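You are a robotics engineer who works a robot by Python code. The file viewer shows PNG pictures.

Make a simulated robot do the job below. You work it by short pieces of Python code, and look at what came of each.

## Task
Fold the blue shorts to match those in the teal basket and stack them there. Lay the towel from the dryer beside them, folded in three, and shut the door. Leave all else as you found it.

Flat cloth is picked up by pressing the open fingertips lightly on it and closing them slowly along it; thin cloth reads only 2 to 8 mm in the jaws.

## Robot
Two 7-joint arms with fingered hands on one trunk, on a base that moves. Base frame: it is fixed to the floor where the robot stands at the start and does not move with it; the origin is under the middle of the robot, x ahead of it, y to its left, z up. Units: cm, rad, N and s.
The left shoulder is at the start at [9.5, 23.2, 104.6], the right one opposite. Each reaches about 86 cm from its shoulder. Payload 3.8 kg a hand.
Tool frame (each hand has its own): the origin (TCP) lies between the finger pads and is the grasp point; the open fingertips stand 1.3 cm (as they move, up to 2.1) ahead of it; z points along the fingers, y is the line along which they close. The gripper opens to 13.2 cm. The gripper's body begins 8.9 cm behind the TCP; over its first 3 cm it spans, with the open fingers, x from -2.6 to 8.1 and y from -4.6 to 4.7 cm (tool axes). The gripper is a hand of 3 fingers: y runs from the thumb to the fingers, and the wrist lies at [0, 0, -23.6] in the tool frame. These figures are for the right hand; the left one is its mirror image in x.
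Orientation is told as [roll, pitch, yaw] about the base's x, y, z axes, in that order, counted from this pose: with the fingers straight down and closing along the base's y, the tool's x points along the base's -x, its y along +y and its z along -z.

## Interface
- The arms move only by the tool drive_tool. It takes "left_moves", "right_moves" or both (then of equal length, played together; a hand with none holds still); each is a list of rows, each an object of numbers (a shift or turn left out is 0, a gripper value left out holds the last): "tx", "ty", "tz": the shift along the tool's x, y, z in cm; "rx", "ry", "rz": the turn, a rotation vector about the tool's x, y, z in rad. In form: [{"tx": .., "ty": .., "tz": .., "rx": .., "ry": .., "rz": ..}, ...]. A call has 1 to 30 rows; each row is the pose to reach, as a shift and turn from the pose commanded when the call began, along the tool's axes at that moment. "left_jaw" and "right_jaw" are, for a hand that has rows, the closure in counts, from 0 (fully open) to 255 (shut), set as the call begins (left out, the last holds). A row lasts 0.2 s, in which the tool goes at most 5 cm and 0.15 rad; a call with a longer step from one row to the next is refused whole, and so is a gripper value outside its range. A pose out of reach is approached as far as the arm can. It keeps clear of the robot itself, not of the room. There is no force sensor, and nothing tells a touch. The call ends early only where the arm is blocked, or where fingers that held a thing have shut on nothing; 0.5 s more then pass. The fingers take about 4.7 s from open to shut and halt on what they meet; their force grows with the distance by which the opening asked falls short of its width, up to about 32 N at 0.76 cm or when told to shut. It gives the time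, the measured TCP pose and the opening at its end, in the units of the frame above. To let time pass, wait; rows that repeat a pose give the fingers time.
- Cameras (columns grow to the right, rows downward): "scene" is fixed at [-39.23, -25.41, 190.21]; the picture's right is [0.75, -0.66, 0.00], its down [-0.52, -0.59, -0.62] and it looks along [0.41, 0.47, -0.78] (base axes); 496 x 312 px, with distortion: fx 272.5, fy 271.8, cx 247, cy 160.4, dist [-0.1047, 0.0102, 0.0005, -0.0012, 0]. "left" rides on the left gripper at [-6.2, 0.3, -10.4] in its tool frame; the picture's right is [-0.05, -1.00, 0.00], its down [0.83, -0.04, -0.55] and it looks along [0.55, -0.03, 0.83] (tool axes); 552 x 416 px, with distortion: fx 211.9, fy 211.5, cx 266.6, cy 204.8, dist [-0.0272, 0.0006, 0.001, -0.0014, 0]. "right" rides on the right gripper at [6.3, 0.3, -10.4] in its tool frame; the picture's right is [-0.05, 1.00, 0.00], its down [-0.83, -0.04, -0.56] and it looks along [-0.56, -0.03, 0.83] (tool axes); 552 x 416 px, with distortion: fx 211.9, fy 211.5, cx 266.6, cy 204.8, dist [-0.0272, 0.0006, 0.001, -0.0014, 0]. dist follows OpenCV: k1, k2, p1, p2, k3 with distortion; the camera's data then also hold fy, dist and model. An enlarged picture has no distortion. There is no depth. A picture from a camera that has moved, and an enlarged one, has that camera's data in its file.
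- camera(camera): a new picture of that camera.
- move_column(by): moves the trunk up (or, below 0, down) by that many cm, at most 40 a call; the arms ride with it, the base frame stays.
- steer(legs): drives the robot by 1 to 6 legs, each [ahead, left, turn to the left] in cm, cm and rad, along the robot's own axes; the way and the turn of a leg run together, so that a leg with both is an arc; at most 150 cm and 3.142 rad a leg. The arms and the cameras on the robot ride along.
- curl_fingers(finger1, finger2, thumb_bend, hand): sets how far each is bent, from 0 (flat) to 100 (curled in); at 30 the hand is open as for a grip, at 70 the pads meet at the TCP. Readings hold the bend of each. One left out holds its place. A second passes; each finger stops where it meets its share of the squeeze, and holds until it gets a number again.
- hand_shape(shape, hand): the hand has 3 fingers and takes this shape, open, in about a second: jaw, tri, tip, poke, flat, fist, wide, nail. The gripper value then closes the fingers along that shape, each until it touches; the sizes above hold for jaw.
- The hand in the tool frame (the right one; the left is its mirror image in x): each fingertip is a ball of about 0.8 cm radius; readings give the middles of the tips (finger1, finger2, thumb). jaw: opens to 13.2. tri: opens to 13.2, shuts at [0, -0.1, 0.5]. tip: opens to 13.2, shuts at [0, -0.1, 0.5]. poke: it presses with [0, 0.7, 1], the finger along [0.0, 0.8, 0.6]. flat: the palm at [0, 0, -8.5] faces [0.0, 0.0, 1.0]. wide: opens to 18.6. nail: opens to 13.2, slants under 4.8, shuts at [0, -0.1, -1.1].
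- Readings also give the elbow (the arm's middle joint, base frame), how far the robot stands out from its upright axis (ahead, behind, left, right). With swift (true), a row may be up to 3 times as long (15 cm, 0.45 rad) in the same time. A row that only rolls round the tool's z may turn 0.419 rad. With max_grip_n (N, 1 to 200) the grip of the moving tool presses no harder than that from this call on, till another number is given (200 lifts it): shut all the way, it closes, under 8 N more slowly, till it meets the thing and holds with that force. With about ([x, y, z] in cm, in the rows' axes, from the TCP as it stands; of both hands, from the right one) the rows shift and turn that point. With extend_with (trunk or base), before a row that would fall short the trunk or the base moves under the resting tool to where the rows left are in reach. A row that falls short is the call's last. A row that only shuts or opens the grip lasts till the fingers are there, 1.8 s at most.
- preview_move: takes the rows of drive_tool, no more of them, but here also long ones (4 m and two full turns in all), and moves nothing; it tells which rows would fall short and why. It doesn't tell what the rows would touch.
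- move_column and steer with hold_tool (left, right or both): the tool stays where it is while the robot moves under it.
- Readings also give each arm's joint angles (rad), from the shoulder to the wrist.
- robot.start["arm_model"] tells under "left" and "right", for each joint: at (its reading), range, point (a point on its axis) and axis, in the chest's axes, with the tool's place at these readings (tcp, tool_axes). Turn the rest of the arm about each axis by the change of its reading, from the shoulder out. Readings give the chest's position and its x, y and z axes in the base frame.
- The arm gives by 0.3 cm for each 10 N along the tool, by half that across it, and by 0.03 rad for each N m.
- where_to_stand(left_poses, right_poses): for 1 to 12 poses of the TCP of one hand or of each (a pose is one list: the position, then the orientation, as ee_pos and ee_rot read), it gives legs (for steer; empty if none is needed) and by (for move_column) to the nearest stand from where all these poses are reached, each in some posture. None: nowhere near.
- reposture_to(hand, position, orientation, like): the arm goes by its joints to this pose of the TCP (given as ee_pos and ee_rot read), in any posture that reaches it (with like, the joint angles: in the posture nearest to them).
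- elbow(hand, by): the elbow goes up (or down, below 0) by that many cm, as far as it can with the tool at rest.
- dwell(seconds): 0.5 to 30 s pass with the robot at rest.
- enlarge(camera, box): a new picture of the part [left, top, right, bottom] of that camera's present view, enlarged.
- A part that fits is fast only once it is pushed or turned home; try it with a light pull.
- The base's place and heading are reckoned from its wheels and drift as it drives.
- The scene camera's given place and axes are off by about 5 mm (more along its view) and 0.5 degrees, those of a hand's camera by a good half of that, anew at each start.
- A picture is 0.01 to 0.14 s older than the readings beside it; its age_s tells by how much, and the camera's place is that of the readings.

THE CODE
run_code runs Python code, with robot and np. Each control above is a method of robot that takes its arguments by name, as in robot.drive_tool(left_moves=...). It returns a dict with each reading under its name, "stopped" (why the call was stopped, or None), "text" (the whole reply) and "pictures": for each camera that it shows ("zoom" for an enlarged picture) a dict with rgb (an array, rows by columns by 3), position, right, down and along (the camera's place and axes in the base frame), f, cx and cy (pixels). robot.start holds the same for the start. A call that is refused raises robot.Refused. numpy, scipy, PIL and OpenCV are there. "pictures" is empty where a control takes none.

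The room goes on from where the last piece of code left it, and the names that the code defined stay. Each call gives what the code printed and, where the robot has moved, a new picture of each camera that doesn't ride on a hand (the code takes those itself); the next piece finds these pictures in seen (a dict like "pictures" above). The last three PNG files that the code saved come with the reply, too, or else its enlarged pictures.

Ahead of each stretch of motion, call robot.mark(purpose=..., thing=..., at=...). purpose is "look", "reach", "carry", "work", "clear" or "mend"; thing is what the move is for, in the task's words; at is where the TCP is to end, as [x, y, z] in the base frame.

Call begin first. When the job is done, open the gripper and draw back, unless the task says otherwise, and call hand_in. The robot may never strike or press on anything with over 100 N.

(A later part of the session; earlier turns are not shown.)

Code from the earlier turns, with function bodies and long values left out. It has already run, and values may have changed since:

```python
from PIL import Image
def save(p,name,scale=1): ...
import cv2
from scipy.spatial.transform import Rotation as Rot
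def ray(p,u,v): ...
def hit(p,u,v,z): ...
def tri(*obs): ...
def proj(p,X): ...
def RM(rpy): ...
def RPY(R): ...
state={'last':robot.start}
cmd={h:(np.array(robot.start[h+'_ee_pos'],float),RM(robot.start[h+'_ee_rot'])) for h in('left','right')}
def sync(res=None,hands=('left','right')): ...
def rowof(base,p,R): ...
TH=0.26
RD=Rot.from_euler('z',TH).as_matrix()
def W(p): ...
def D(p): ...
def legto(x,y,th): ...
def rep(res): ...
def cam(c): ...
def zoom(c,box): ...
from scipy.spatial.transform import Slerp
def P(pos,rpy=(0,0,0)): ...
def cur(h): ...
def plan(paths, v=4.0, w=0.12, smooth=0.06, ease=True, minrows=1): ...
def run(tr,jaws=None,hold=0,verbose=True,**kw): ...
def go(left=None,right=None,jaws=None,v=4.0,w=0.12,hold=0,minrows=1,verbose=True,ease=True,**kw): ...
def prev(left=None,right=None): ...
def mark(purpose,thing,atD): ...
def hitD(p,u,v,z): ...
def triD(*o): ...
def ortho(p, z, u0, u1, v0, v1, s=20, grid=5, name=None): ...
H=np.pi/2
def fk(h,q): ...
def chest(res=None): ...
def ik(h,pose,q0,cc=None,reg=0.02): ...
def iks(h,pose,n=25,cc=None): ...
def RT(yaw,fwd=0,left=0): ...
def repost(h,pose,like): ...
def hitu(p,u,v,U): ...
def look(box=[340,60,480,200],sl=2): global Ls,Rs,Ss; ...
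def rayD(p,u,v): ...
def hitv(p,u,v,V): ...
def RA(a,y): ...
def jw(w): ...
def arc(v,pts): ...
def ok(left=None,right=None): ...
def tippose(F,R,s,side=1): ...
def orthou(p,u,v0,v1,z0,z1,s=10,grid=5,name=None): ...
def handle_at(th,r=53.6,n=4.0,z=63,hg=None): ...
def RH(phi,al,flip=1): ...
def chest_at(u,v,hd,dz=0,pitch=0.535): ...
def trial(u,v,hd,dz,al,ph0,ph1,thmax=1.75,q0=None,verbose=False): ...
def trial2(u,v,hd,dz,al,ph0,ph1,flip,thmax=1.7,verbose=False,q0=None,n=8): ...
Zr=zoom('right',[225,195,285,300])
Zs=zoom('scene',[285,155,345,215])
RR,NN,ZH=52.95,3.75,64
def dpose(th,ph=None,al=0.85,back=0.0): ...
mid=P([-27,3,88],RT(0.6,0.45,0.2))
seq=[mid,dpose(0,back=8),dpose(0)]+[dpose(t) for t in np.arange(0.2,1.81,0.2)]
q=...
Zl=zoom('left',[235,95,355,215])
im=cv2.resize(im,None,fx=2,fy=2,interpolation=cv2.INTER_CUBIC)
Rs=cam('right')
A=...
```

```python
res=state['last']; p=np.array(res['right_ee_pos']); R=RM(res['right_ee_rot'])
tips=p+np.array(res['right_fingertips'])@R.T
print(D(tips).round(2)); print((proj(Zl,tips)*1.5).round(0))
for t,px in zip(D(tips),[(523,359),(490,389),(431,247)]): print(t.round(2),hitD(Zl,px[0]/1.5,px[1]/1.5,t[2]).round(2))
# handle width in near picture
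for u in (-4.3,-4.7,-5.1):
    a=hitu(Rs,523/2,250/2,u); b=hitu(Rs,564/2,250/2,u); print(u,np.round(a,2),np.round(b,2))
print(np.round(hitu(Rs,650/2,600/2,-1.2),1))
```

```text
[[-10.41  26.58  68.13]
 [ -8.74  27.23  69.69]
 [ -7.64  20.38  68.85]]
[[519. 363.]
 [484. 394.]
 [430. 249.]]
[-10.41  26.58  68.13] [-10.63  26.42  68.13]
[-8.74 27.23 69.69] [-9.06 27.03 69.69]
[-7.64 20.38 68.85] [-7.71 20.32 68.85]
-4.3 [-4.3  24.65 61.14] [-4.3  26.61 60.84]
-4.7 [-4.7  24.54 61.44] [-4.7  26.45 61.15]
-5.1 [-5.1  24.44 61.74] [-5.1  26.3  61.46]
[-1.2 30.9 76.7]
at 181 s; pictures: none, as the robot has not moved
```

```python
HG=np.array([-0.5,-27.7]); RR,NN,ZH=53.2,3.85,62.5
print(D(dpose(0)[0]))
go(right=[dpose(0,back=3),dpose(0)],v=2.2,verbose=False)
go(right=dpose(0),jaws={'right':255},minrows=5)
print(state['last']['right_fingertips'],state['last']['right_bend'])
Rs=cam('right'); Zl=zoom('left',[235,105,335,205]); save(Rs,'r.png',2); save(Zl,'z2.png',1.5)
```

```text
[-4.35 25.5  62.5 ]
t 186.2 stopped None
  left D [-10.84  15.93 108.01] rpyD [ 0.24 -0.07 -1.93] w 8.21 elbowD [-14.  48. 122.] q [2.705, 1.346, -1.532, 1.765, -1.185, 1.703, -1.84]
  right D [-4.63 25.16 62.38] rpyD [ 0.   -0.72  0.29] w 1.01 elbowD [-40.   2.  92.] q [1.85, -0.024, -1.655, 1.014, -2.351, 0.644, 2.52]
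  base D [-63.15  31.04] -0.657 trunk [-33.1, 15.1] chest [-59.1   27.61 102.96]
   right off cmd by [-0.28 -0.34 -0.12]
[[1.16, -0.14, 0.03], [-1.24, 1.82, 0.43], [0.0, -0.44, -0.01]] [75.0, 64.0, 69.0]
at 186 s; pictures: scene, r.png, z2.png
```

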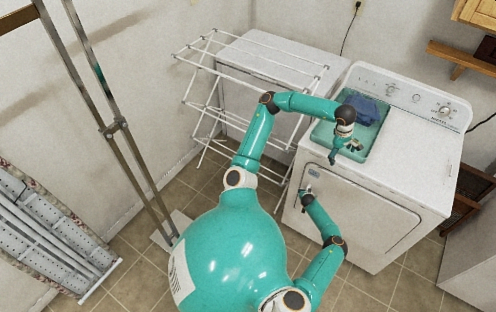

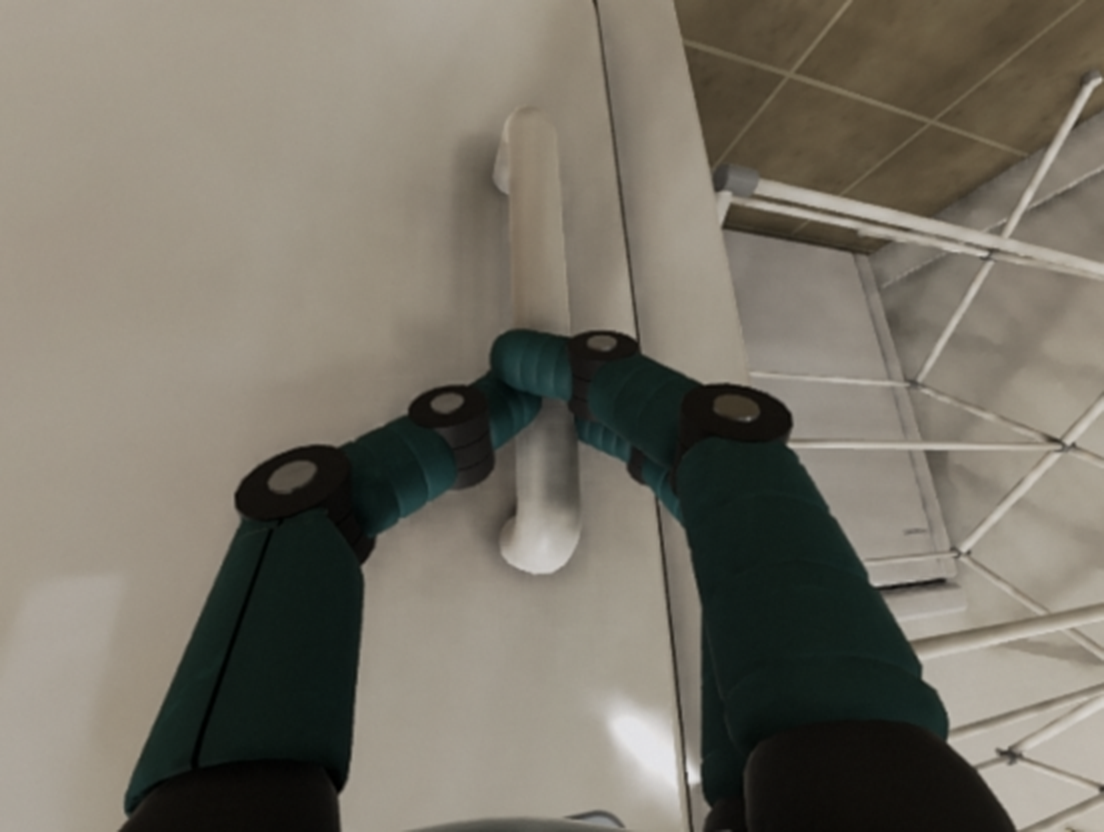

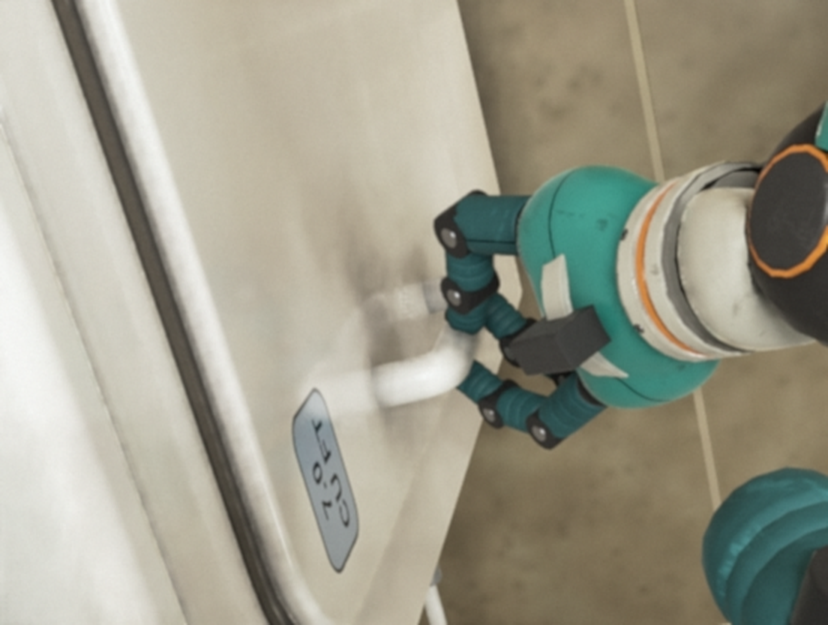

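```python
res=state['last']; p=np.array(res['right_ee_pos']); R=RM(res['right_ee_rot'])
tips=p+np.array(res['right_fingertips'])@R.T
print(D(tips).round(2)); print((proj(Zl,tips)*1.5).round(0)); print((proj(Rs,tips)*2).round(0))
print('top bend',triD((Rs,548/2,520/2),(Zl,448/1.5,362/1.5)))
print('top root',triD((Rs,528/2,545/2),(Zl,380/1.5,387/1.5)))
old=dict(Rs); old['position']=W([-20.18,20.43,72.99])
for k,a,b in [('bot end',(533,92),(532,108)),('top end',(533,407),(538,573)),('bot root',(520,150),(505,188)),('edge',(600,130),(601,30))]:
    print(k,triD((old,a[0]/2,a[1]/2),(Rs,b[0]/2,b[1]/2)))
for u in (-3.0,-3.5,-4.0,-4.5):
    a=hitu(old,523/2,250/2,u); b=hitu(old,564/2,250/2,u); c=hitu(Rs,513/2,300/2,u); d=hitu(Rs,567/2,300/2,u); print(u,np.round([a[1],b[1],c[1],d[1],b[1]-a[1],d[1]-c[1],a[2],c[2]],2))
Zc=zoom('right',[215,130,335,300]); save(Zc,'z1.png',2)
Zc2=zoom('left',[270,140,320,180]); save(Zc2,'z2.png',2)
```

```text
[[-5.41 24.77 61.6 ]
 [-4.   27.25 62.87]
 [-4.51 24.73 62.39]]
[[485. 312.]
 [463. 382.]
 [462. 321.]]
[[527. 352.]
 [594. 412.]
 [519. 389.]]
top bend (array([-4.25, 25.46, 66.09]), [0.06, 0.06])
top root (array([-1.39, 25.63, 66.86]), [0.02, 0.02])
bot end (array([-4.37, 25.55, 51.22]), [0.06, 0.06])
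top end (array([-2.03, 25.61, 67.7 ]), [0.16, 0.16])
bot root (array([-3.78, 24.72, 54.62]), [0.1, 0.1])
edge (array([-19.27,  20.45,  71.99]), [0.42, 0.42])
-3.0 [24.99 27.12 24.99 27.    2.13  2.01 60.03 58.61]
-3.5 [24.86 26.93 24.87 26.8   2.07  1.93 60.41 58.91]
-4.0 [24.72 26.73 24.76 26.61  2.01  1.85 60.78 59.2 ]
-4.5 [24.59 26.54 24.64 26.41  1.94  1.78 61.16 59.5 ]
at 186 s; pictures: z1.png, z2.png
```

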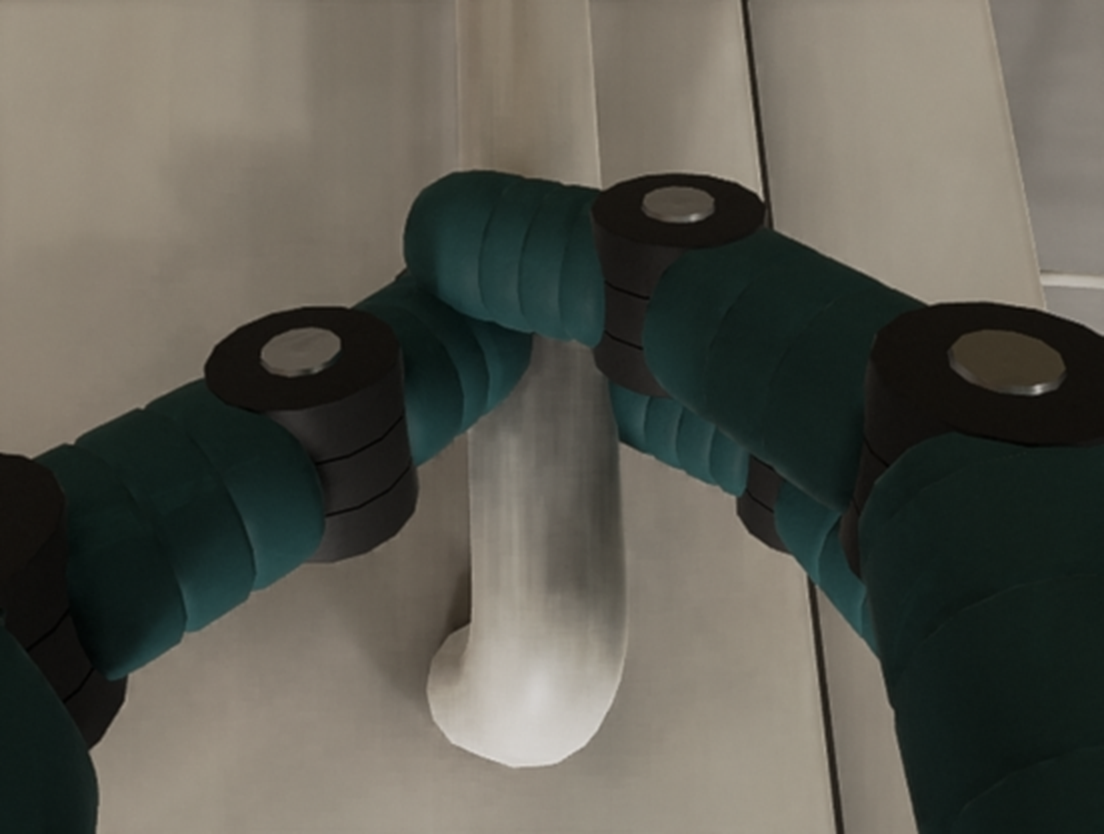

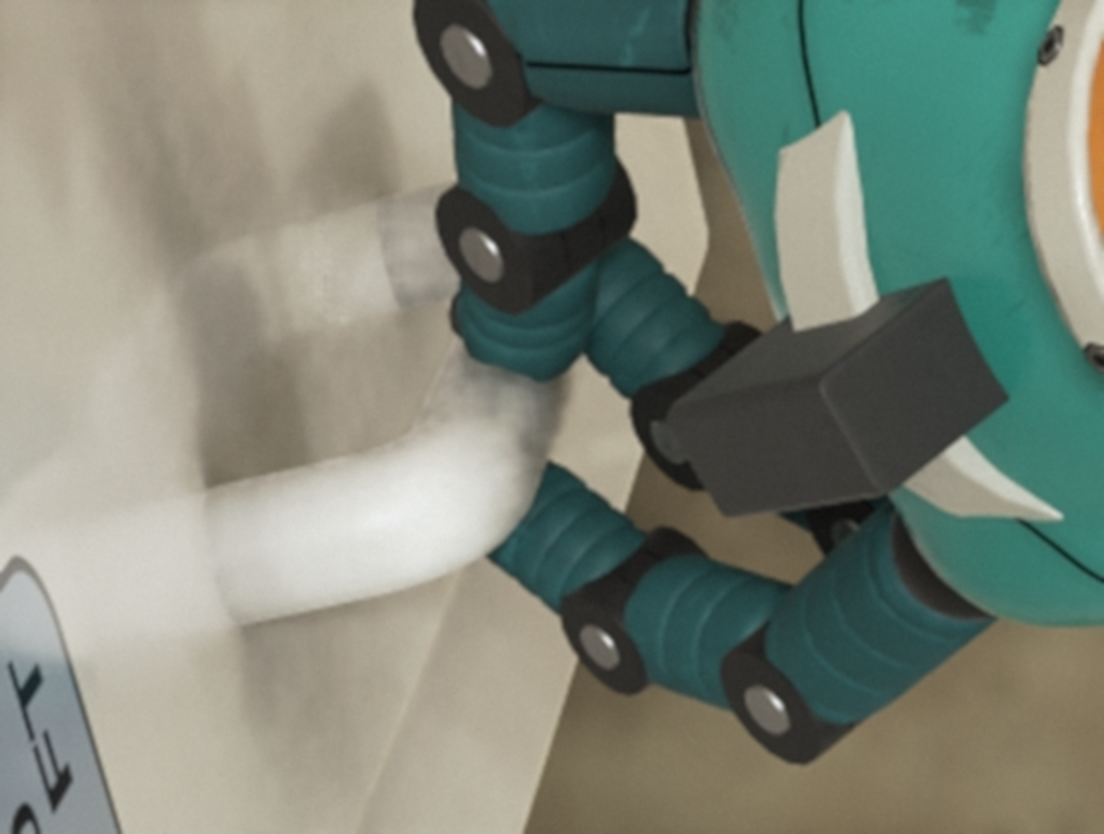

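```python
for z in (65.8,66.3,66.8):
    print(z,hitD(Zc2,222/2,555/2,z).round(2),hitD(Zc2,490/2,495/2,z-0.5).round(2),hitD(Zc2,300/2,472/2,z).round(2),hitD(Zc2,315/2,610/2,z).round(2))
print(hitD(Zc2,520/2,318/2,62.39).round(2),hitD(Zc2,640/2,300/2,61.6).round(2))
print((proj(Zc2,tips)*2).round(0))
print(hitD(Zc2,390/2,255/2,53).round(2),hitD(Zc2,390/2,255/2,52).round(2))
```

```text
65.8 [-0.93 25.88 65.8 ] [-4.33 25.99 65.3 ] [-2.17 25.06 65.8 ] [-1.91 26.84 65.8 ]
66.3 [-1.06 25.75 66.3 ] [-4.43 25.86 65.8 ] [-2.29 24.93 66.3 ] [-2.03 26.69 66.3 ]
66.8 [-1.19 25.61 66.8 ] [-4.53 25.72 66.3 ] [-2.41 24.8  66.8 ] [-2.16 26.55 66.8 ]
[-4.68 24.58 62.39] [-6.11 24.88 61.6 ]
[[585. 304.]
 [511. 536.]
 [510. 332.]]
[-1.28 25.39 53.  ] [-1.07 25.6  52.  ]
at 186 s; pictures: none, as the robot has not moved
```

```python
HG=np.array([-0.2,-27.6]); RR,NN,ZH=53.35,3.05,62.3
def dpose(th,ph=None,al=0.85,back=0.0,dr=0.0,dn=0.0):
    if ph is None: ph=0.17+(1.05-0.17)*th/1.6
    R=RH(ph,al,-1); p=handle_at(th,RR+dr,NN+dn,ZH)-back*R[:,2]
    return P(p,R)
if ok(right=[dpose(t) for t in np.arange(0,1.61,0.2)]):
    mark('mend','dryer door handle',handle_at(0,RR,NN,ZH))
    tr=plan({'right':[dpose(0)]},minrows=4); run({'right':[cmd['right']]*4+tr['right']},jaws={'right':jw(3.8)})
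    go(right=dpose(0),jaws={'right':255},minrows=4)
print(state['last']['right_fingertips'],state['last']['right_bend'])
Zc=zoom('right',[215,130,335,300]); save(Zc,'z1.png',1.5)
Zc2=zoom('left',[270,140,320,180]); save(Zc2,'z2.png',1.5)
```

```text
t 189.1 stopped None
  left D [-10.77  15.97 107.97] rpyD [ 0.24 -0.07 -1.93] w 8.21 elbowD [-14.  48. 122.] q [2.705, 1.346, -1.532, 1.765, -1.185, 1.703, -1.84]
  right D [-3.15 25.61 62.26] rpyD [-0.   -0.72  0.17] w 3.76 elbowD [-40.   5.  91.] q [1.836, -0.117, -1.627, 0.89, -2.41, 0.707, 2.62]
  base D [-63.14  31.05] -0.657 trunk [-33.1, 15.1] chest [-59.04  27.64 102.96]
t 191.7 stopped None
  left D [-10.69  15.99 107.94] rpyD [ 0.24 -0.07 -1.93] w 8.21 elbowD [-14.  48. 122.] q [2.705, 1.346, -1.532, 1.765, -1.185, 1.703, -1.84]
  right D [-2.84 25.53 62.17] rpyD [ 0.   -0.72  0.17] w 0.54 elbowD [-40.   5.  91.] q [1.836, -0.124, -1.625, 0.871, -2.402, 0.698, 2.609]
  base D [-63.14  31.05] -0.657 trunk [-33.1, 15.1] chest [-58.95  27.67 102.96]
   right off cmd by [ 0.41 -0.22 -0.13]
[[1.24, 1.8, 0.49], [-1.17, 0.11, 0.19], [-0.06, -0.58, 0.31]] [64.0, 74.0, 72.0]
at 192 s; pictures: scene, z1.png, z2.png
```

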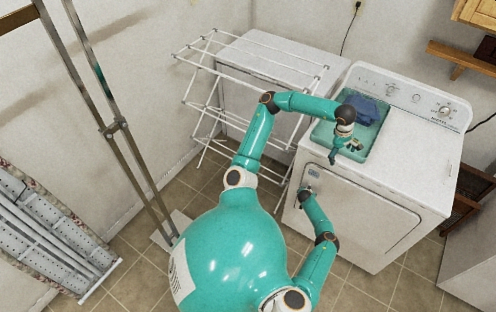

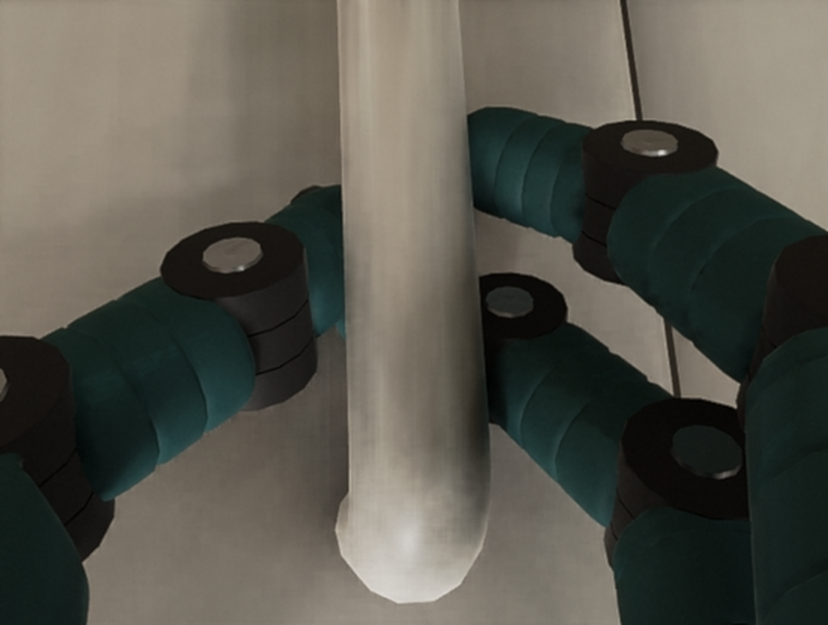

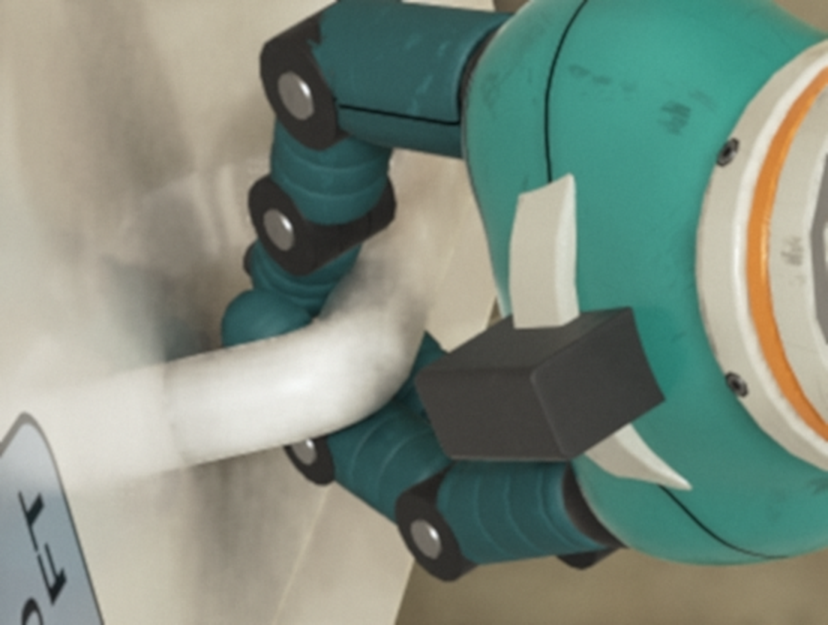

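```python
RR,NN=53.3,3.85
def dpose(th,ph=None,al=None,back=0.0,dr=0.0):
    if ph is None: ph=np.interp(th,[0,0.4,0.8,1.2,1.6,1.8],[0.17,0.38,0.68,0.98,1.24,1.35])
    if al is None: al=np.interp(th,[0,1.0,1.6],[0.85,0.85,0.92])
    R=RH(ph,al,-1); p=handle_at(th,RR+dr,NN,ZH)+1.0*np.array([np.cos(ph),np.sin(ph),0])-back*R[:,2]
    return P(p,R)
q=np.array(state['last']['right_joint angles'])
seq=[dpose(t) for t in np.arange(0.0,1.71,0.1)]
for p in seq[::2]:
    q,e,m,el=ik('right',p,q,reg=0.08); print(D(p[0]).round(1),q.round(2),round(e,2),round(m,2),el.round(0))
print(robot.preview_move(right_moves=[rowof(cmd['right'],*p) for p in seq])['text'])
mark('work','dryer door',D(dpose(1.6)[0]))
go(right=[dpose(t) for t in (0.03,0.06,0.1,0.15,0.2,0.25,0.3)],v=1.5)
print(state['last']['right_fingertips'],state['last']['right_bend'])
Rs=cam('right'); save(Rs,'r.png',1.5); Ls=cam('left'); save(Ls,'l.png',2)
```

```text
[-3.1 25.9 62.3] [ 1.76 -0.13 -1.5   0.88 -2.49  0.76  2.53] 0.02 0.28 [-40.   5.  89.]
[-13.6  24.1  62.3] [ 1.45  0.16 -1.32  1.52 -2.78  1.05  2.43] 0.02 0.08 [-47.  -4.  82.]
[-23.6  20.4  62.3] [ 1.12  0.37 -1.17  1.94 -2.86  1.17  2.16] 0.02 0.0 [-57.  -8.  76.]
[-32.6  14.7  62.3] [ 0.72  0.52 -0.85  2.21 -2.72  1.19  1.62] 0.02 0.15 [-71.  -8.  73.]
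[-40.3   7.4  62.3] [ 0.49  0.77 -0.57  2.32 -2.34  1.09  1.21] 0.01 0.19 [-81. -11.  76.]
[-46.5  -1.3  62.3] [ 0.46  1.23 -0.54  2.23 -1.78  0.77  0.8 ] 0.01 0.28 [-85. -19.  88.]
[-50.7 -11.   62.3] [ 0.6   1.52 -0.71  1.98 -1.11  0.74  0.1 ] 0.0 0.53 [-84. -23.  97.]
[-52.9 -21.4  62.3] [ 0.92  1.56 -1.    1.6  -0.81  1.   -0.36] 0.0 0.92 [-81. -24.  99.]
[-53.  -32.1  62.3] [ 1.28  1.38 -1.33  1.   -0.72  1.36 -0.7 ] 0.0 0.65 [-73. -26.  97.]
right hand would fall short: row 18 (row 18: the arm is stretched; short by 0.5 cm and 0.0 rad; the last pose is in reach with the trunk moved by -15.0 cm; with extend_with the robot looks for a place from which the rows are in reach)
right fingertips at the last pose, as now bent (base frame): [[5.3, -61.3, 61.1], [7.1, -59.6, 62.8], [7.8, -60.5, 62.0]]
t 194.7 stopped None
  left D [-10.74  15.99 107.96] rpyD [ 0.24 -0.07 -1.93] w 8.21 elbowD [-14.  48. 122.] q [2.705, 1.346, -1.532, 1.766, -1.185, 1.703, -1.84]
  right D [-18.61  22.36  62.09] rpyD [ 0.01 -0.72  0.32] w 0.47 elbowD [-47.  -9.  86.] q [1.571, 0.321, -1.534, 1.744, -2.773, 1.004, 2.665]
  base D [-63.15  31.05] -0.657 trunk [-33.1, 15.1] chest [-59.02  27.68 103.  ]
   right off cmd by [ 0.08 -0.14 -0.21]
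[[1.28, 1.67, 0.39], [-1.29, -0.11, 0.07], [0.04, -0.54, 0.26]] [65.0, 74.0, 72.0]
at 195 s; pictures: scene, r.png, l.png
```

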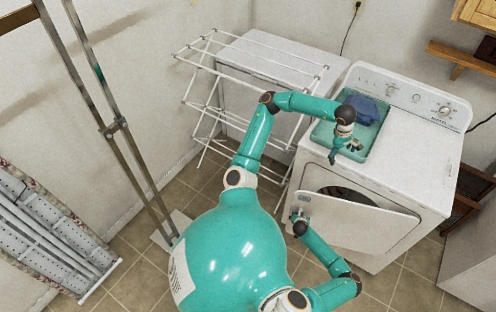

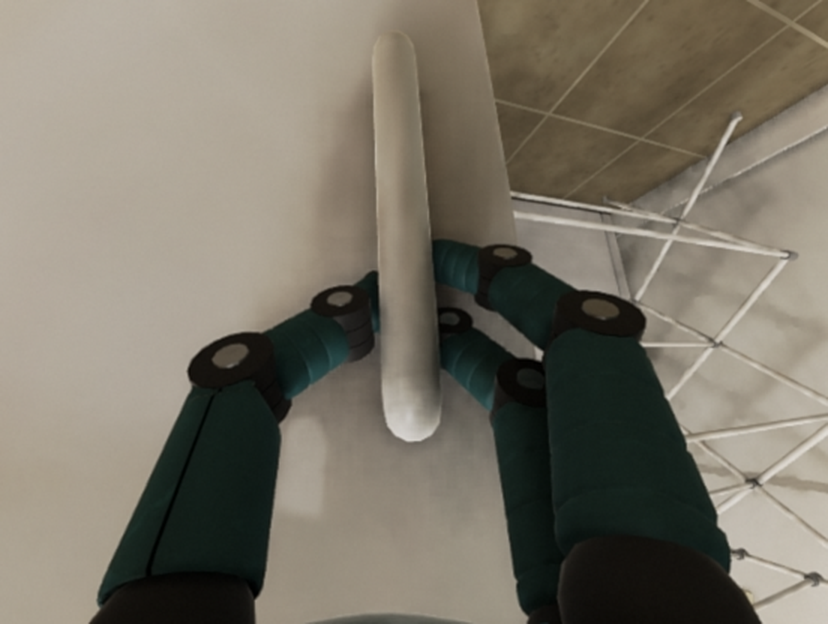

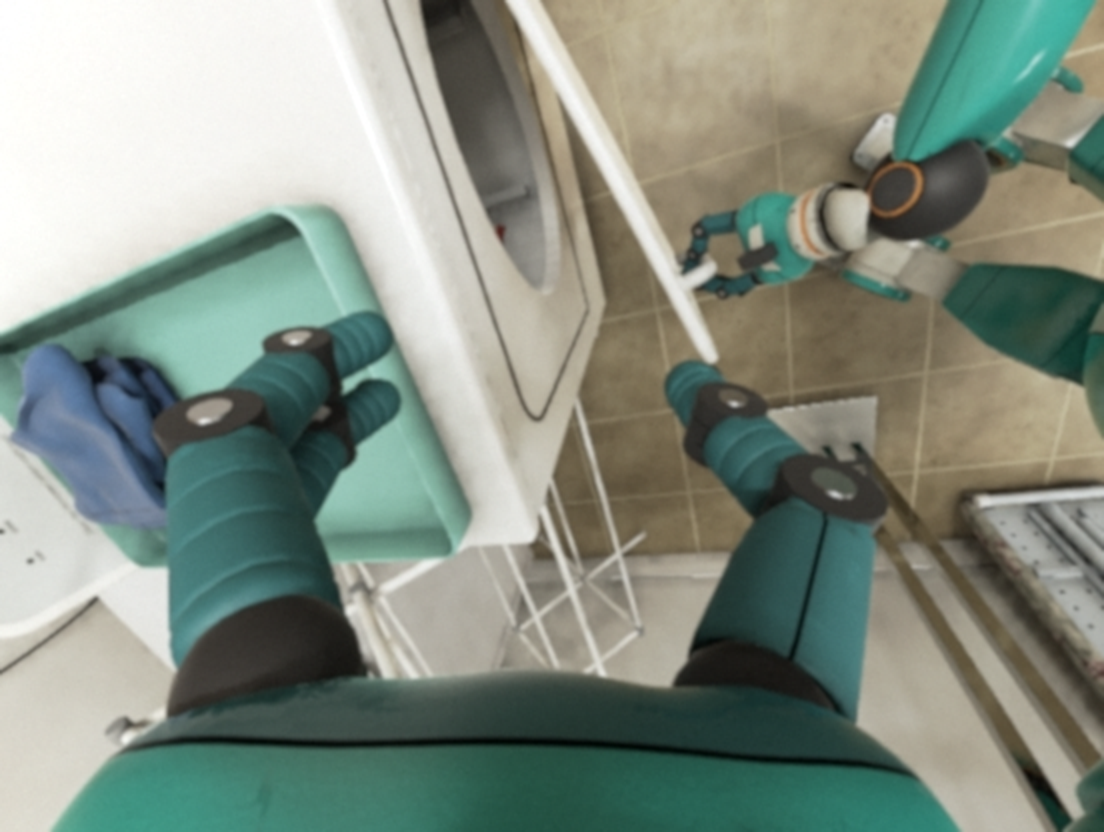

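```python
go(right=[dpose(t) for t in np.arange(0.35,1.001,0.05)],v=2.2,max_grip_n=14)
print(state['last']['right_fingertips'],state['last']['right_bend'])
Rs=cam('right'); save(Rs,'r.png',1.5)
```

```text
t 198.8 stopped None
  left D [-10.79  15.98 107.97] rpyD [ 0.24 -0.07 -1.93] w 8.21 elbowD [-14.  48. 122.] q [2.702, 1.346, -1.534, 1.768, -1.187, 1.702, -1.84]
  right D [-46.56  -1.27  62.3 ] rpyD [ 0.01 -0.72  0.83] w 0.32 elbowD [-73. -26. 102.] q [1.6, 1.463, -1.981, 2.244, -2.07, 0.108, 1.328]
  base D [-63.15  31.05] -0.657 trunk [-33.1, 15.1] chest [-59.07  27.68 103.09]
[[1.18, 1.92, 0.53], [-1.19, 0.06, 0.27], [0.04, -0.35, 0.29]] [64.0, 73.0, 71.0]
at 199 s; pictures: scene, r.png
```

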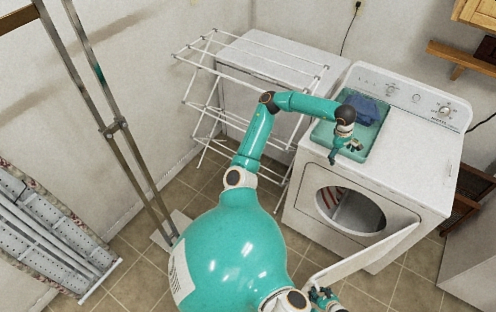

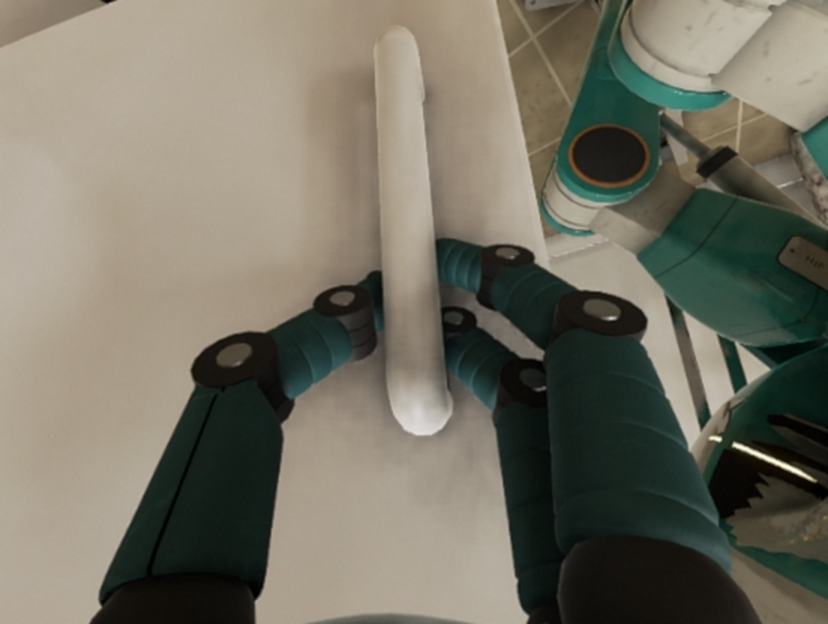

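```python
seq=[dpose(t) for t in np.arange(1.05,1.661,0.05)]
if ok(right=seq):
    go(right=seq,v=2.0)
print(state['last']['right_fingertips'],state['last']['right_bend'])
Rs=cam('right'); save(Rs,'r.png',1.5)
Zs=zoom('scene',[290,160,430,300]); save(Zs,'s.png',2)
```

```text
t 204.2 stopped None
  left D [-10.83  15.98 108.01] rpyD [ 0.24 -0.07 -1.93] w 8.21 elbowD [-14.  48. 122.] q [2.705, 1.346, -1.532, 1.765, -1.185, 1.703, -1.84]
  right D [-53.2  -34.96  62.3 ] rpyD [ 0.01 -0.65  1.26] w 0.31 elbowD [-71. -25.  93.] q [1.236, 1.234, -1.061, 0.703, -0.941, 1.574, -0.752]
  base D [-63.14  31.05] -0.657 trunk [-33.1, 15.1] chest [-59.09  27.67 102.97]
   right off cmd by [-0.47 -0.26  0.  ]
[[1.24, 2.09, 0.63], [-1.19, 0.06, 0.27], [0.0, -0.17, 0.19]] [63.0, 73.0, 72.0]
at 204 s; pictures: scene, r.png, s.png
```

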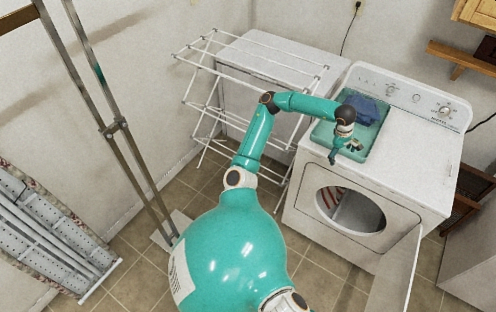

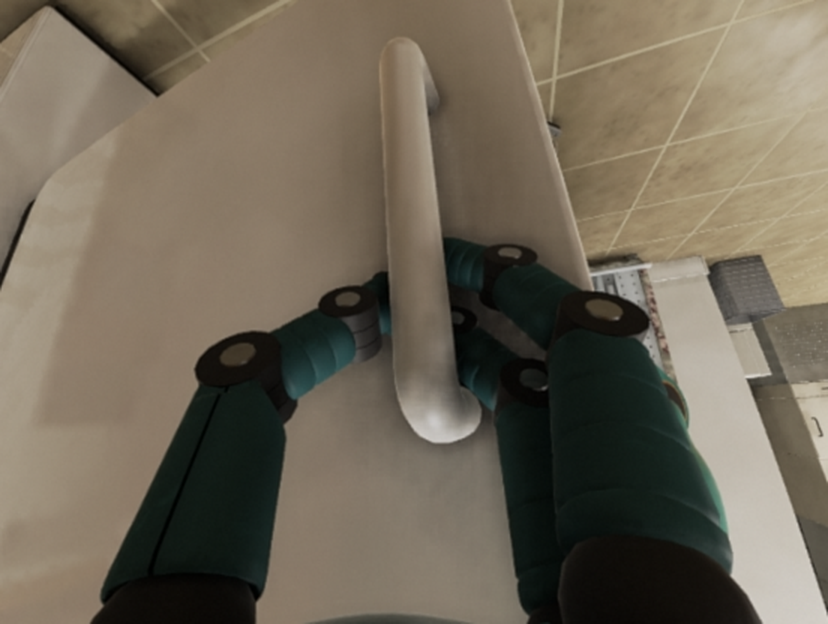

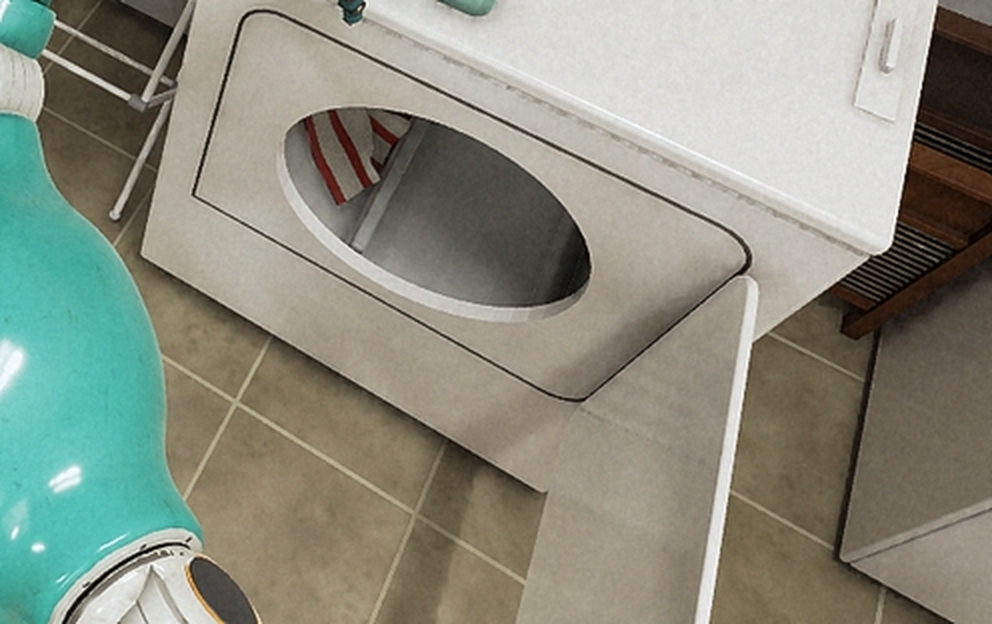

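```python
Zt=zoom('scene',[312,180,362,228]); save(Zt,'z1.png',2)
Zl=zoom('left',[190,0,310,160]); save(Zl,'z2.png',2)
Zs=zoom('scene',[290,160,430,270]); orthou(Zs,0.3,-40,40,25,95,s=12,name='o1.png');
```

```text
at 204 s; pictures: z1.png, z2.png, o1.png
```

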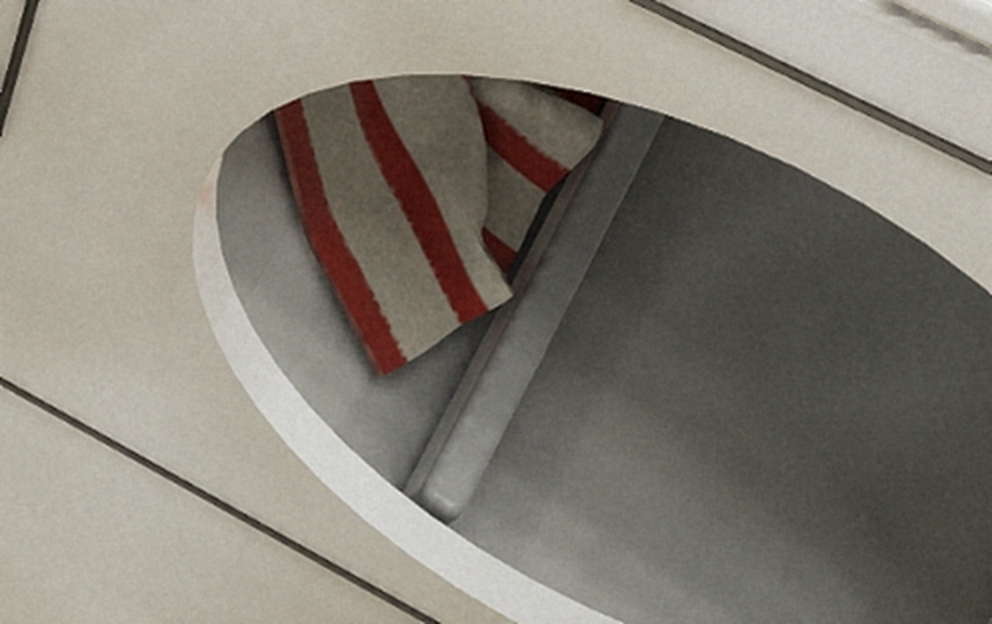

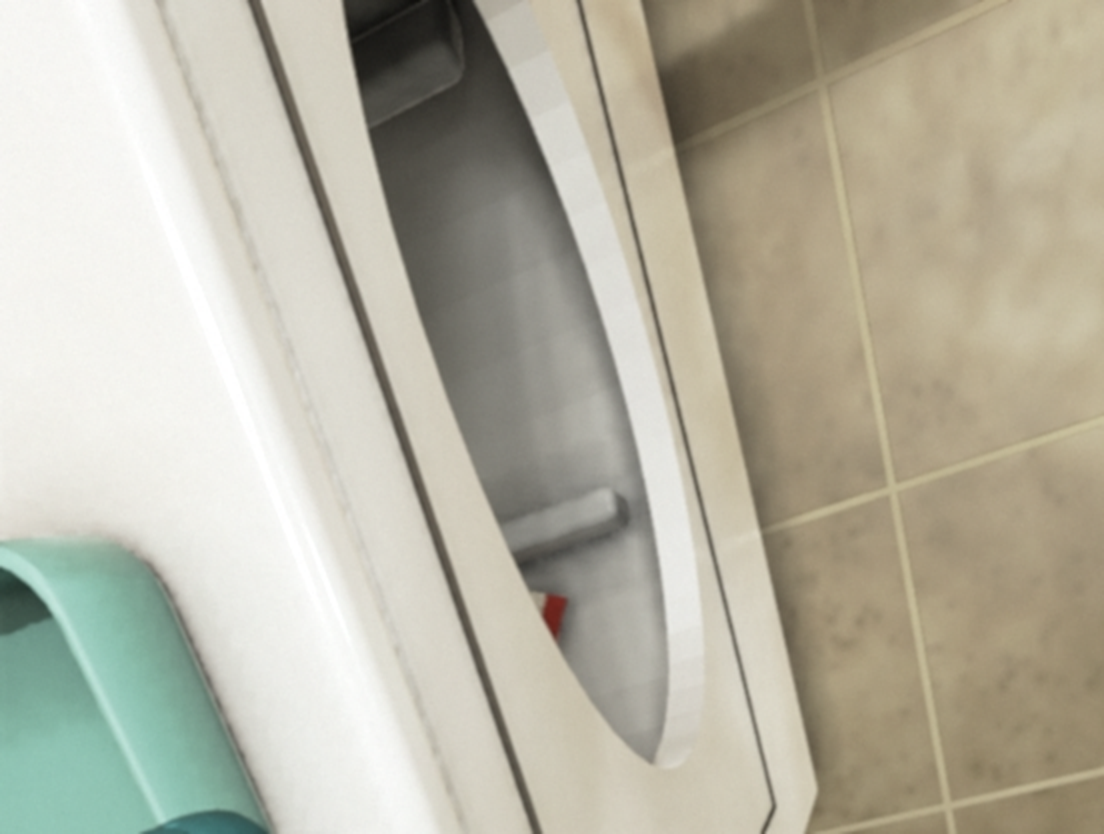

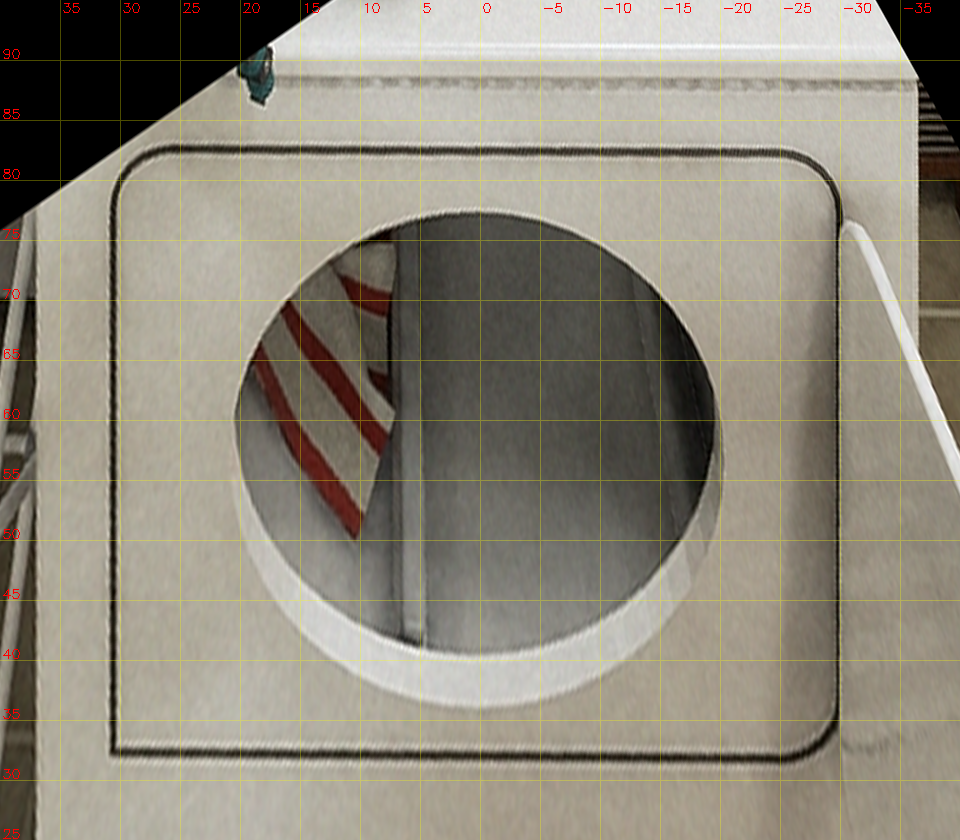

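```python
print('corner',triD((Zt,383/2,376/2),(Zl,567/2,597/2)))
print('stripe in',triD((Zt,407/2,360/2),(Zl,548/2,594/2)))
print('baffle',triD((Zt,441/2,500/2),(Zl,610/2,500/2)))
# drum as a cylinder
def hitdrum(p,x,y,Rr=30,zc=57,vc=0.3):
    o=D(p['position']); d=rayD(p,x,y); d=d[1] if isinstance(d,tuple) else d
    a=d[1]**2+d[2]**2; b=2*((o[1]-vc)*d[1]+(o[2]-zc)*d[2]); c=(o[1]-vc)**2+(o[2]-zc)**2-Rr**2
    t=(-b+np.sqrt(b*b-4*a*c))/(2*a); return o+t*d
for px in [(383,376),(512,295),(310,240),(275,110),(485,230),(465,80),(600,120)]:
    print(px,hitdrum(Zt,px[0]/2,px[1]/2,29).round(1))
```

```text
corner (array([13.68, 11.11, 28.79]), [0.61, 0.61])
stripe in (array([15.08, 10.44, 29.05]), [0.63, 0.63])
baffle (array([ 7.84,  5.69, 30.08]), [0.47, 0.47])
(383, 376) [13.  10.5 29.8]
(512, 295) [22.1  6.7 28.7]
(310, 240) [16.3 16.8 33.2]
(275, 110) [20.  21.4 37.1]
(485, 230) [24.6  9.4 29.5]
(465, 80) [31.6 13.9 31.4]
(600, 120) [35.3  6.7 28.7]
at 204 s; pictures: none, as the robot has not moved
```

```python
def rel(ah,lf,z,base=None):
    u,v,hd=base
    return [u+ah*np.cos(hd)-lf*np.sin(hd), v+ah*np.sin(hd)+lf*np.cos(hd), z]
def baseD():
    x,y,h=state['last']['robot x, y, heading']; p=D([x,y,0]); return (p[0],p[1],h-TH)
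def Rz(a): return Rot.from_euler('z',a).as_matrix()
B0=baseD(); B1=(-50,25,-0.2)
# in-drum poses
q=np.array([2.3,1.0,-1.5,1.5,-1.2,1.2,1.2]); cc=chest_at(*B1,-30)
for p,R in [([-14,3,52],RT(H,0.9,0)),([2,3,48],RT(H,0.8,0.1)),([12,7,38],RT(H,0.4,0.3)),([15,11,31],RT(H+0.3,0.1,0.36))]:
    q,e,m,el=ik('right',P(p,R),q,cc,reg=0.08); print(p,q.round(2),round(e,2),round(m,2),el.round(0),'wrist',(np.array(p)-23.6*R[:,2]).round(0))
print(robot.where_to_stand(right_poses=[list(map(float,np.r_[W([15,11,31]),RPY(RD@RT(H+0.3,0.1,0.36))]))]))
print(robot.preview_move(right_moves=[rowof(cmd['right'],*P([15,11,31],RT(H+0.3,0.1,0.36)))])['text'])
```

```text
[-14, 3, 52] [ 2.97  0.29 -2.56  2.51 -2.42  0.97  2.91] 8.12 0.0 [-22.   7.  96.] wrist [-32.   3.  67.]
[2, 3, 48] [ 1.47  1.16 -1.08  2.27 -2.6   1.23  1.37] 0.01 0.24 [-28. -26.  66.] wrist [-15.   1.  64.]
[12, 7, 38] [ 1.73  0.87 -1.37  1.46 -1.83  0.83  0.85] 0.0 1.04 [-19. -18.  67.] wrist [ 3.  0. 59.]
[15, 11, 31] [ 1.76  0.39 -1.32  0.56 -1.36  1.06 -0.09] 0.01 0.52 [-15.  -4.  62.] wrist [13.  3. 53.]
{'stopped': None, 'text': 'legs: [[22.5, 22.5, 0.0]]\nby: -30.0', 'legs': [[22.5, 22.5, 0.0]], 'by': -30.0, 'pictures': {}}
right hand would fall short: row 1 (row 1: the arm is stretched; short by 54.1 cm and 0.401 rad; no clear posture reaches the last pose from here; it does with the base 21.2 cm ahead and 21.2 to the left and the trunk moved by -30.0; with extend_with the robot looks for a place from which the rows are in reach)
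right fingertips at the last pose, as now bent (base frame): [[58.7, 1.7, 29.6], [59.0, 4.3, 31.1], [59.9, 3.5, 30.8]]
at 204 s; pictures: scene
```

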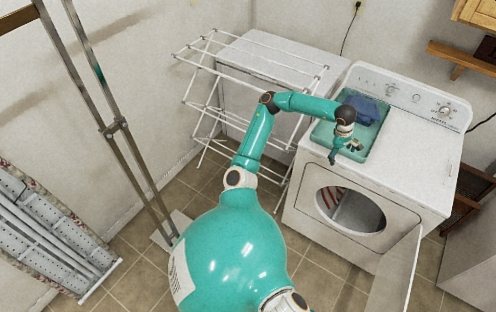

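```python
B0=baseD(); B1=(-56.5,30.5,0.12)
p0,R0=cur('right')
r1=P(p0-1.5*R0[:,2],R0); r2=P(p0-8*R0[:,2]+[0,1,1],RH(1.15,1.05,-1))
r3=P([-52,-39,92],RT(1.05,0.05,0.2)); r4=P([-48,-24,93],RT(0.95,0.12,0)); r5=P(rel(44,-25,86,B0),Rz(B0[2])@RT(H-0.12,0.25))
lp,lR=cur('left'); l5=P(rel(42,21,103,B0),Rz(B0[2])@RT(-H+0.3,0.1))
q=np.array(state['last']['right_joint angles'])
for p in [r1,r2,r3,r4,r5]:
    q,e,m,el=ik('right',p,q,reg=0.08); print(D(p[0]).round(1),q.round(2),round(e,2),round(m,2),el.round(0))
print(ik('left',l5,np.array(state['last']['left_joint angles'])))
if ok(right=[r1,r2,r3,r4,r5],left=[cmd['left']]*4+[l5]):
    mark('clear','dryer door handle',D(r2[0]))
    run({'right':[cmd['right']]*5+plan({'right':[r1,r2]},v=2.5)['right']},jaws={'right':jw(4.2)},max_grip_n=200)
    Rs=cam('right'); save(Rs,'r.png',1.5)
```

```text
[-53.  -35.6  63.5] [ 1.39  1.27 -1.43  0.7  -0.68  1.52 -0.82] 0.01 0.49 [-70. -26.  96.]
[-54.2 -38.3  69.7] [ 1.44  1.5  -1.37  0.97 -0.78  1.42 -0.6 ] 0.0 0.58 [-74. -26. 101.]
[-52. -39.  92.] [ 2.09  1.68 -1.46  1.25 -1.15  1.74 -0.06] 0.01 0.27 [-76. -25. 111.]
[-48. -24.  93.] [ 1.88  1.81 -1.05  2.02 -1.24  1.58  0.69] 0.0 0.43 [-80. -23. 112.]
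[-43.6 -15.6  86. ] [ 1.87  1.64 -1.14  2.38 -1.58  1.43  1.35] 0.01 0.14 [-75. -25. 110.]
(array([ 2.45,  1.47, -1.23,  2.05, -1.08,  1.8 , -1.64]), np.float64(0.00042368091699886867), np.float64(0.20560381943249095), array([-12.66,  51.15, 117.11]))
t 207.2 stopped None
  left D [-10.77  16.01 107.99] rpyD [ 0.24 -0.07 -1.93] w 8.21 elbowD [-14.  48. 121.] q [2.707, 1.346, -1.532, 1.765, -1.185, 1.705, -1.84]
  right D [-54.11 -38.48  69.6 ] rpyD [-0.   -0.53  1.15] w 4.19 elbowD [-75. -26.  99.] q [1.292, 1.463, -1.089, 0.944, -0.916, 1.494, -0.557]
  base D [-63.14  31.05] -0.657 trunk [-33.1, 15.1] chest [-59.03  27.66 102.91]
at 207 s; pictures: scene, r.png
```

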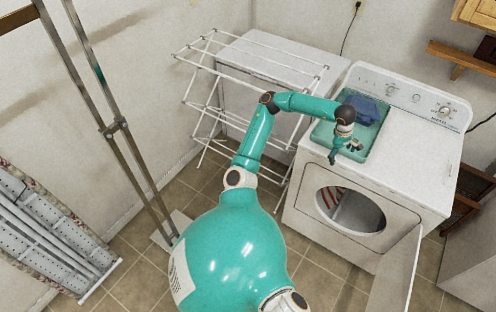

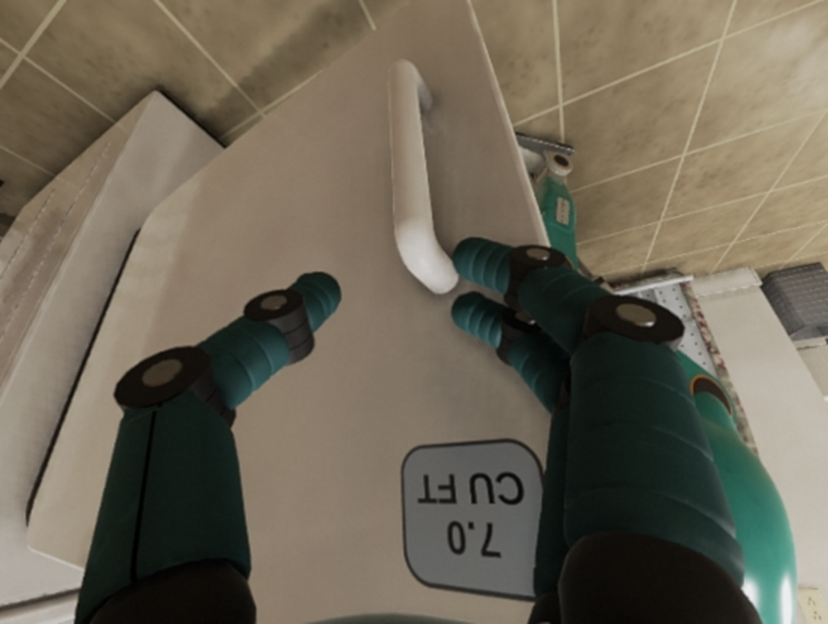

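```python
mark('reach','towel',[15,11,31])
def lerp(a,b,t):
    return (a[0]*(1-t)+b[0]*t, Slerp([0,1],Rot.from_matrix([a[1],b[1]]))(t).as_matrix())
L0=cmd['left']
go(right=[r3,r4,r5],left=[lerp(L0,l5,0.45),lerp(L0,l5,0.8),l5],jaws={'right':jw(6)},v=4.5)
b=W([B1[0],B1[1],0]); leg=legto(b[0],b[1],TH+B1[2]); print(leg)
res=robot.steer(legs=[leg]); state['last']=res; sync(res); rep(res); print(res['stands out'])
Rs=cam('right'); Ls=cam('left'); save(Rs,'r.png',1.5); save(Ls,'l.png',1.5)
```

```text
t 210.3 stopped None
  left D [-17.05  21.86 102.98] rpyD [ 0.09 -0.03 -1.93] w 8.21 elbowD [-14.  52. 120.] q [2.686, 1.484, -1.536, 2.051, -1.042, 1.695, -1.698]
  right D [-43.51 -15.77  85.93] rpyD [-0.25 -0.03  0.8 ] w 5.99 elbowD [-75. -25. 108.] q [1.719, 1.613, -0.963, 2.367, -1.588, 1.482, 1.34]
  base D [-63.15  31.05] -0.657 trunk [-33.1, 15.1] chest [-59.06  27.68 103.07]
[6.725657827671888, 1.2672667962672493, 0.777]
t 212.8 stopped None
  left D [-17.33  55.81 102.98] rpyD [ 0.09 -0.03 -1.16] w 8.21 elbowD [-36.  80. 120.] q [2.686, 1.484, -1.536, 2.051, -1.042, 1.695, -1.698]
  right D [-10.17  10.34  85.96] rpyD [-0.24 -0.03  1.57] w 5.99 elbowD [-26. -18. 108.] q [1.719, 1.613, -0.963, 2.367, -1.587, 1.482, 1.339]
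  base D [-56.39  30.24] 0.114 trunk [-33.1, 15.0] chest [-51.58  30.71 103.08]
[50.0, 28.0, 54.0, 58.0]
at 213 s; pictures: scene, r.png, l.png
```

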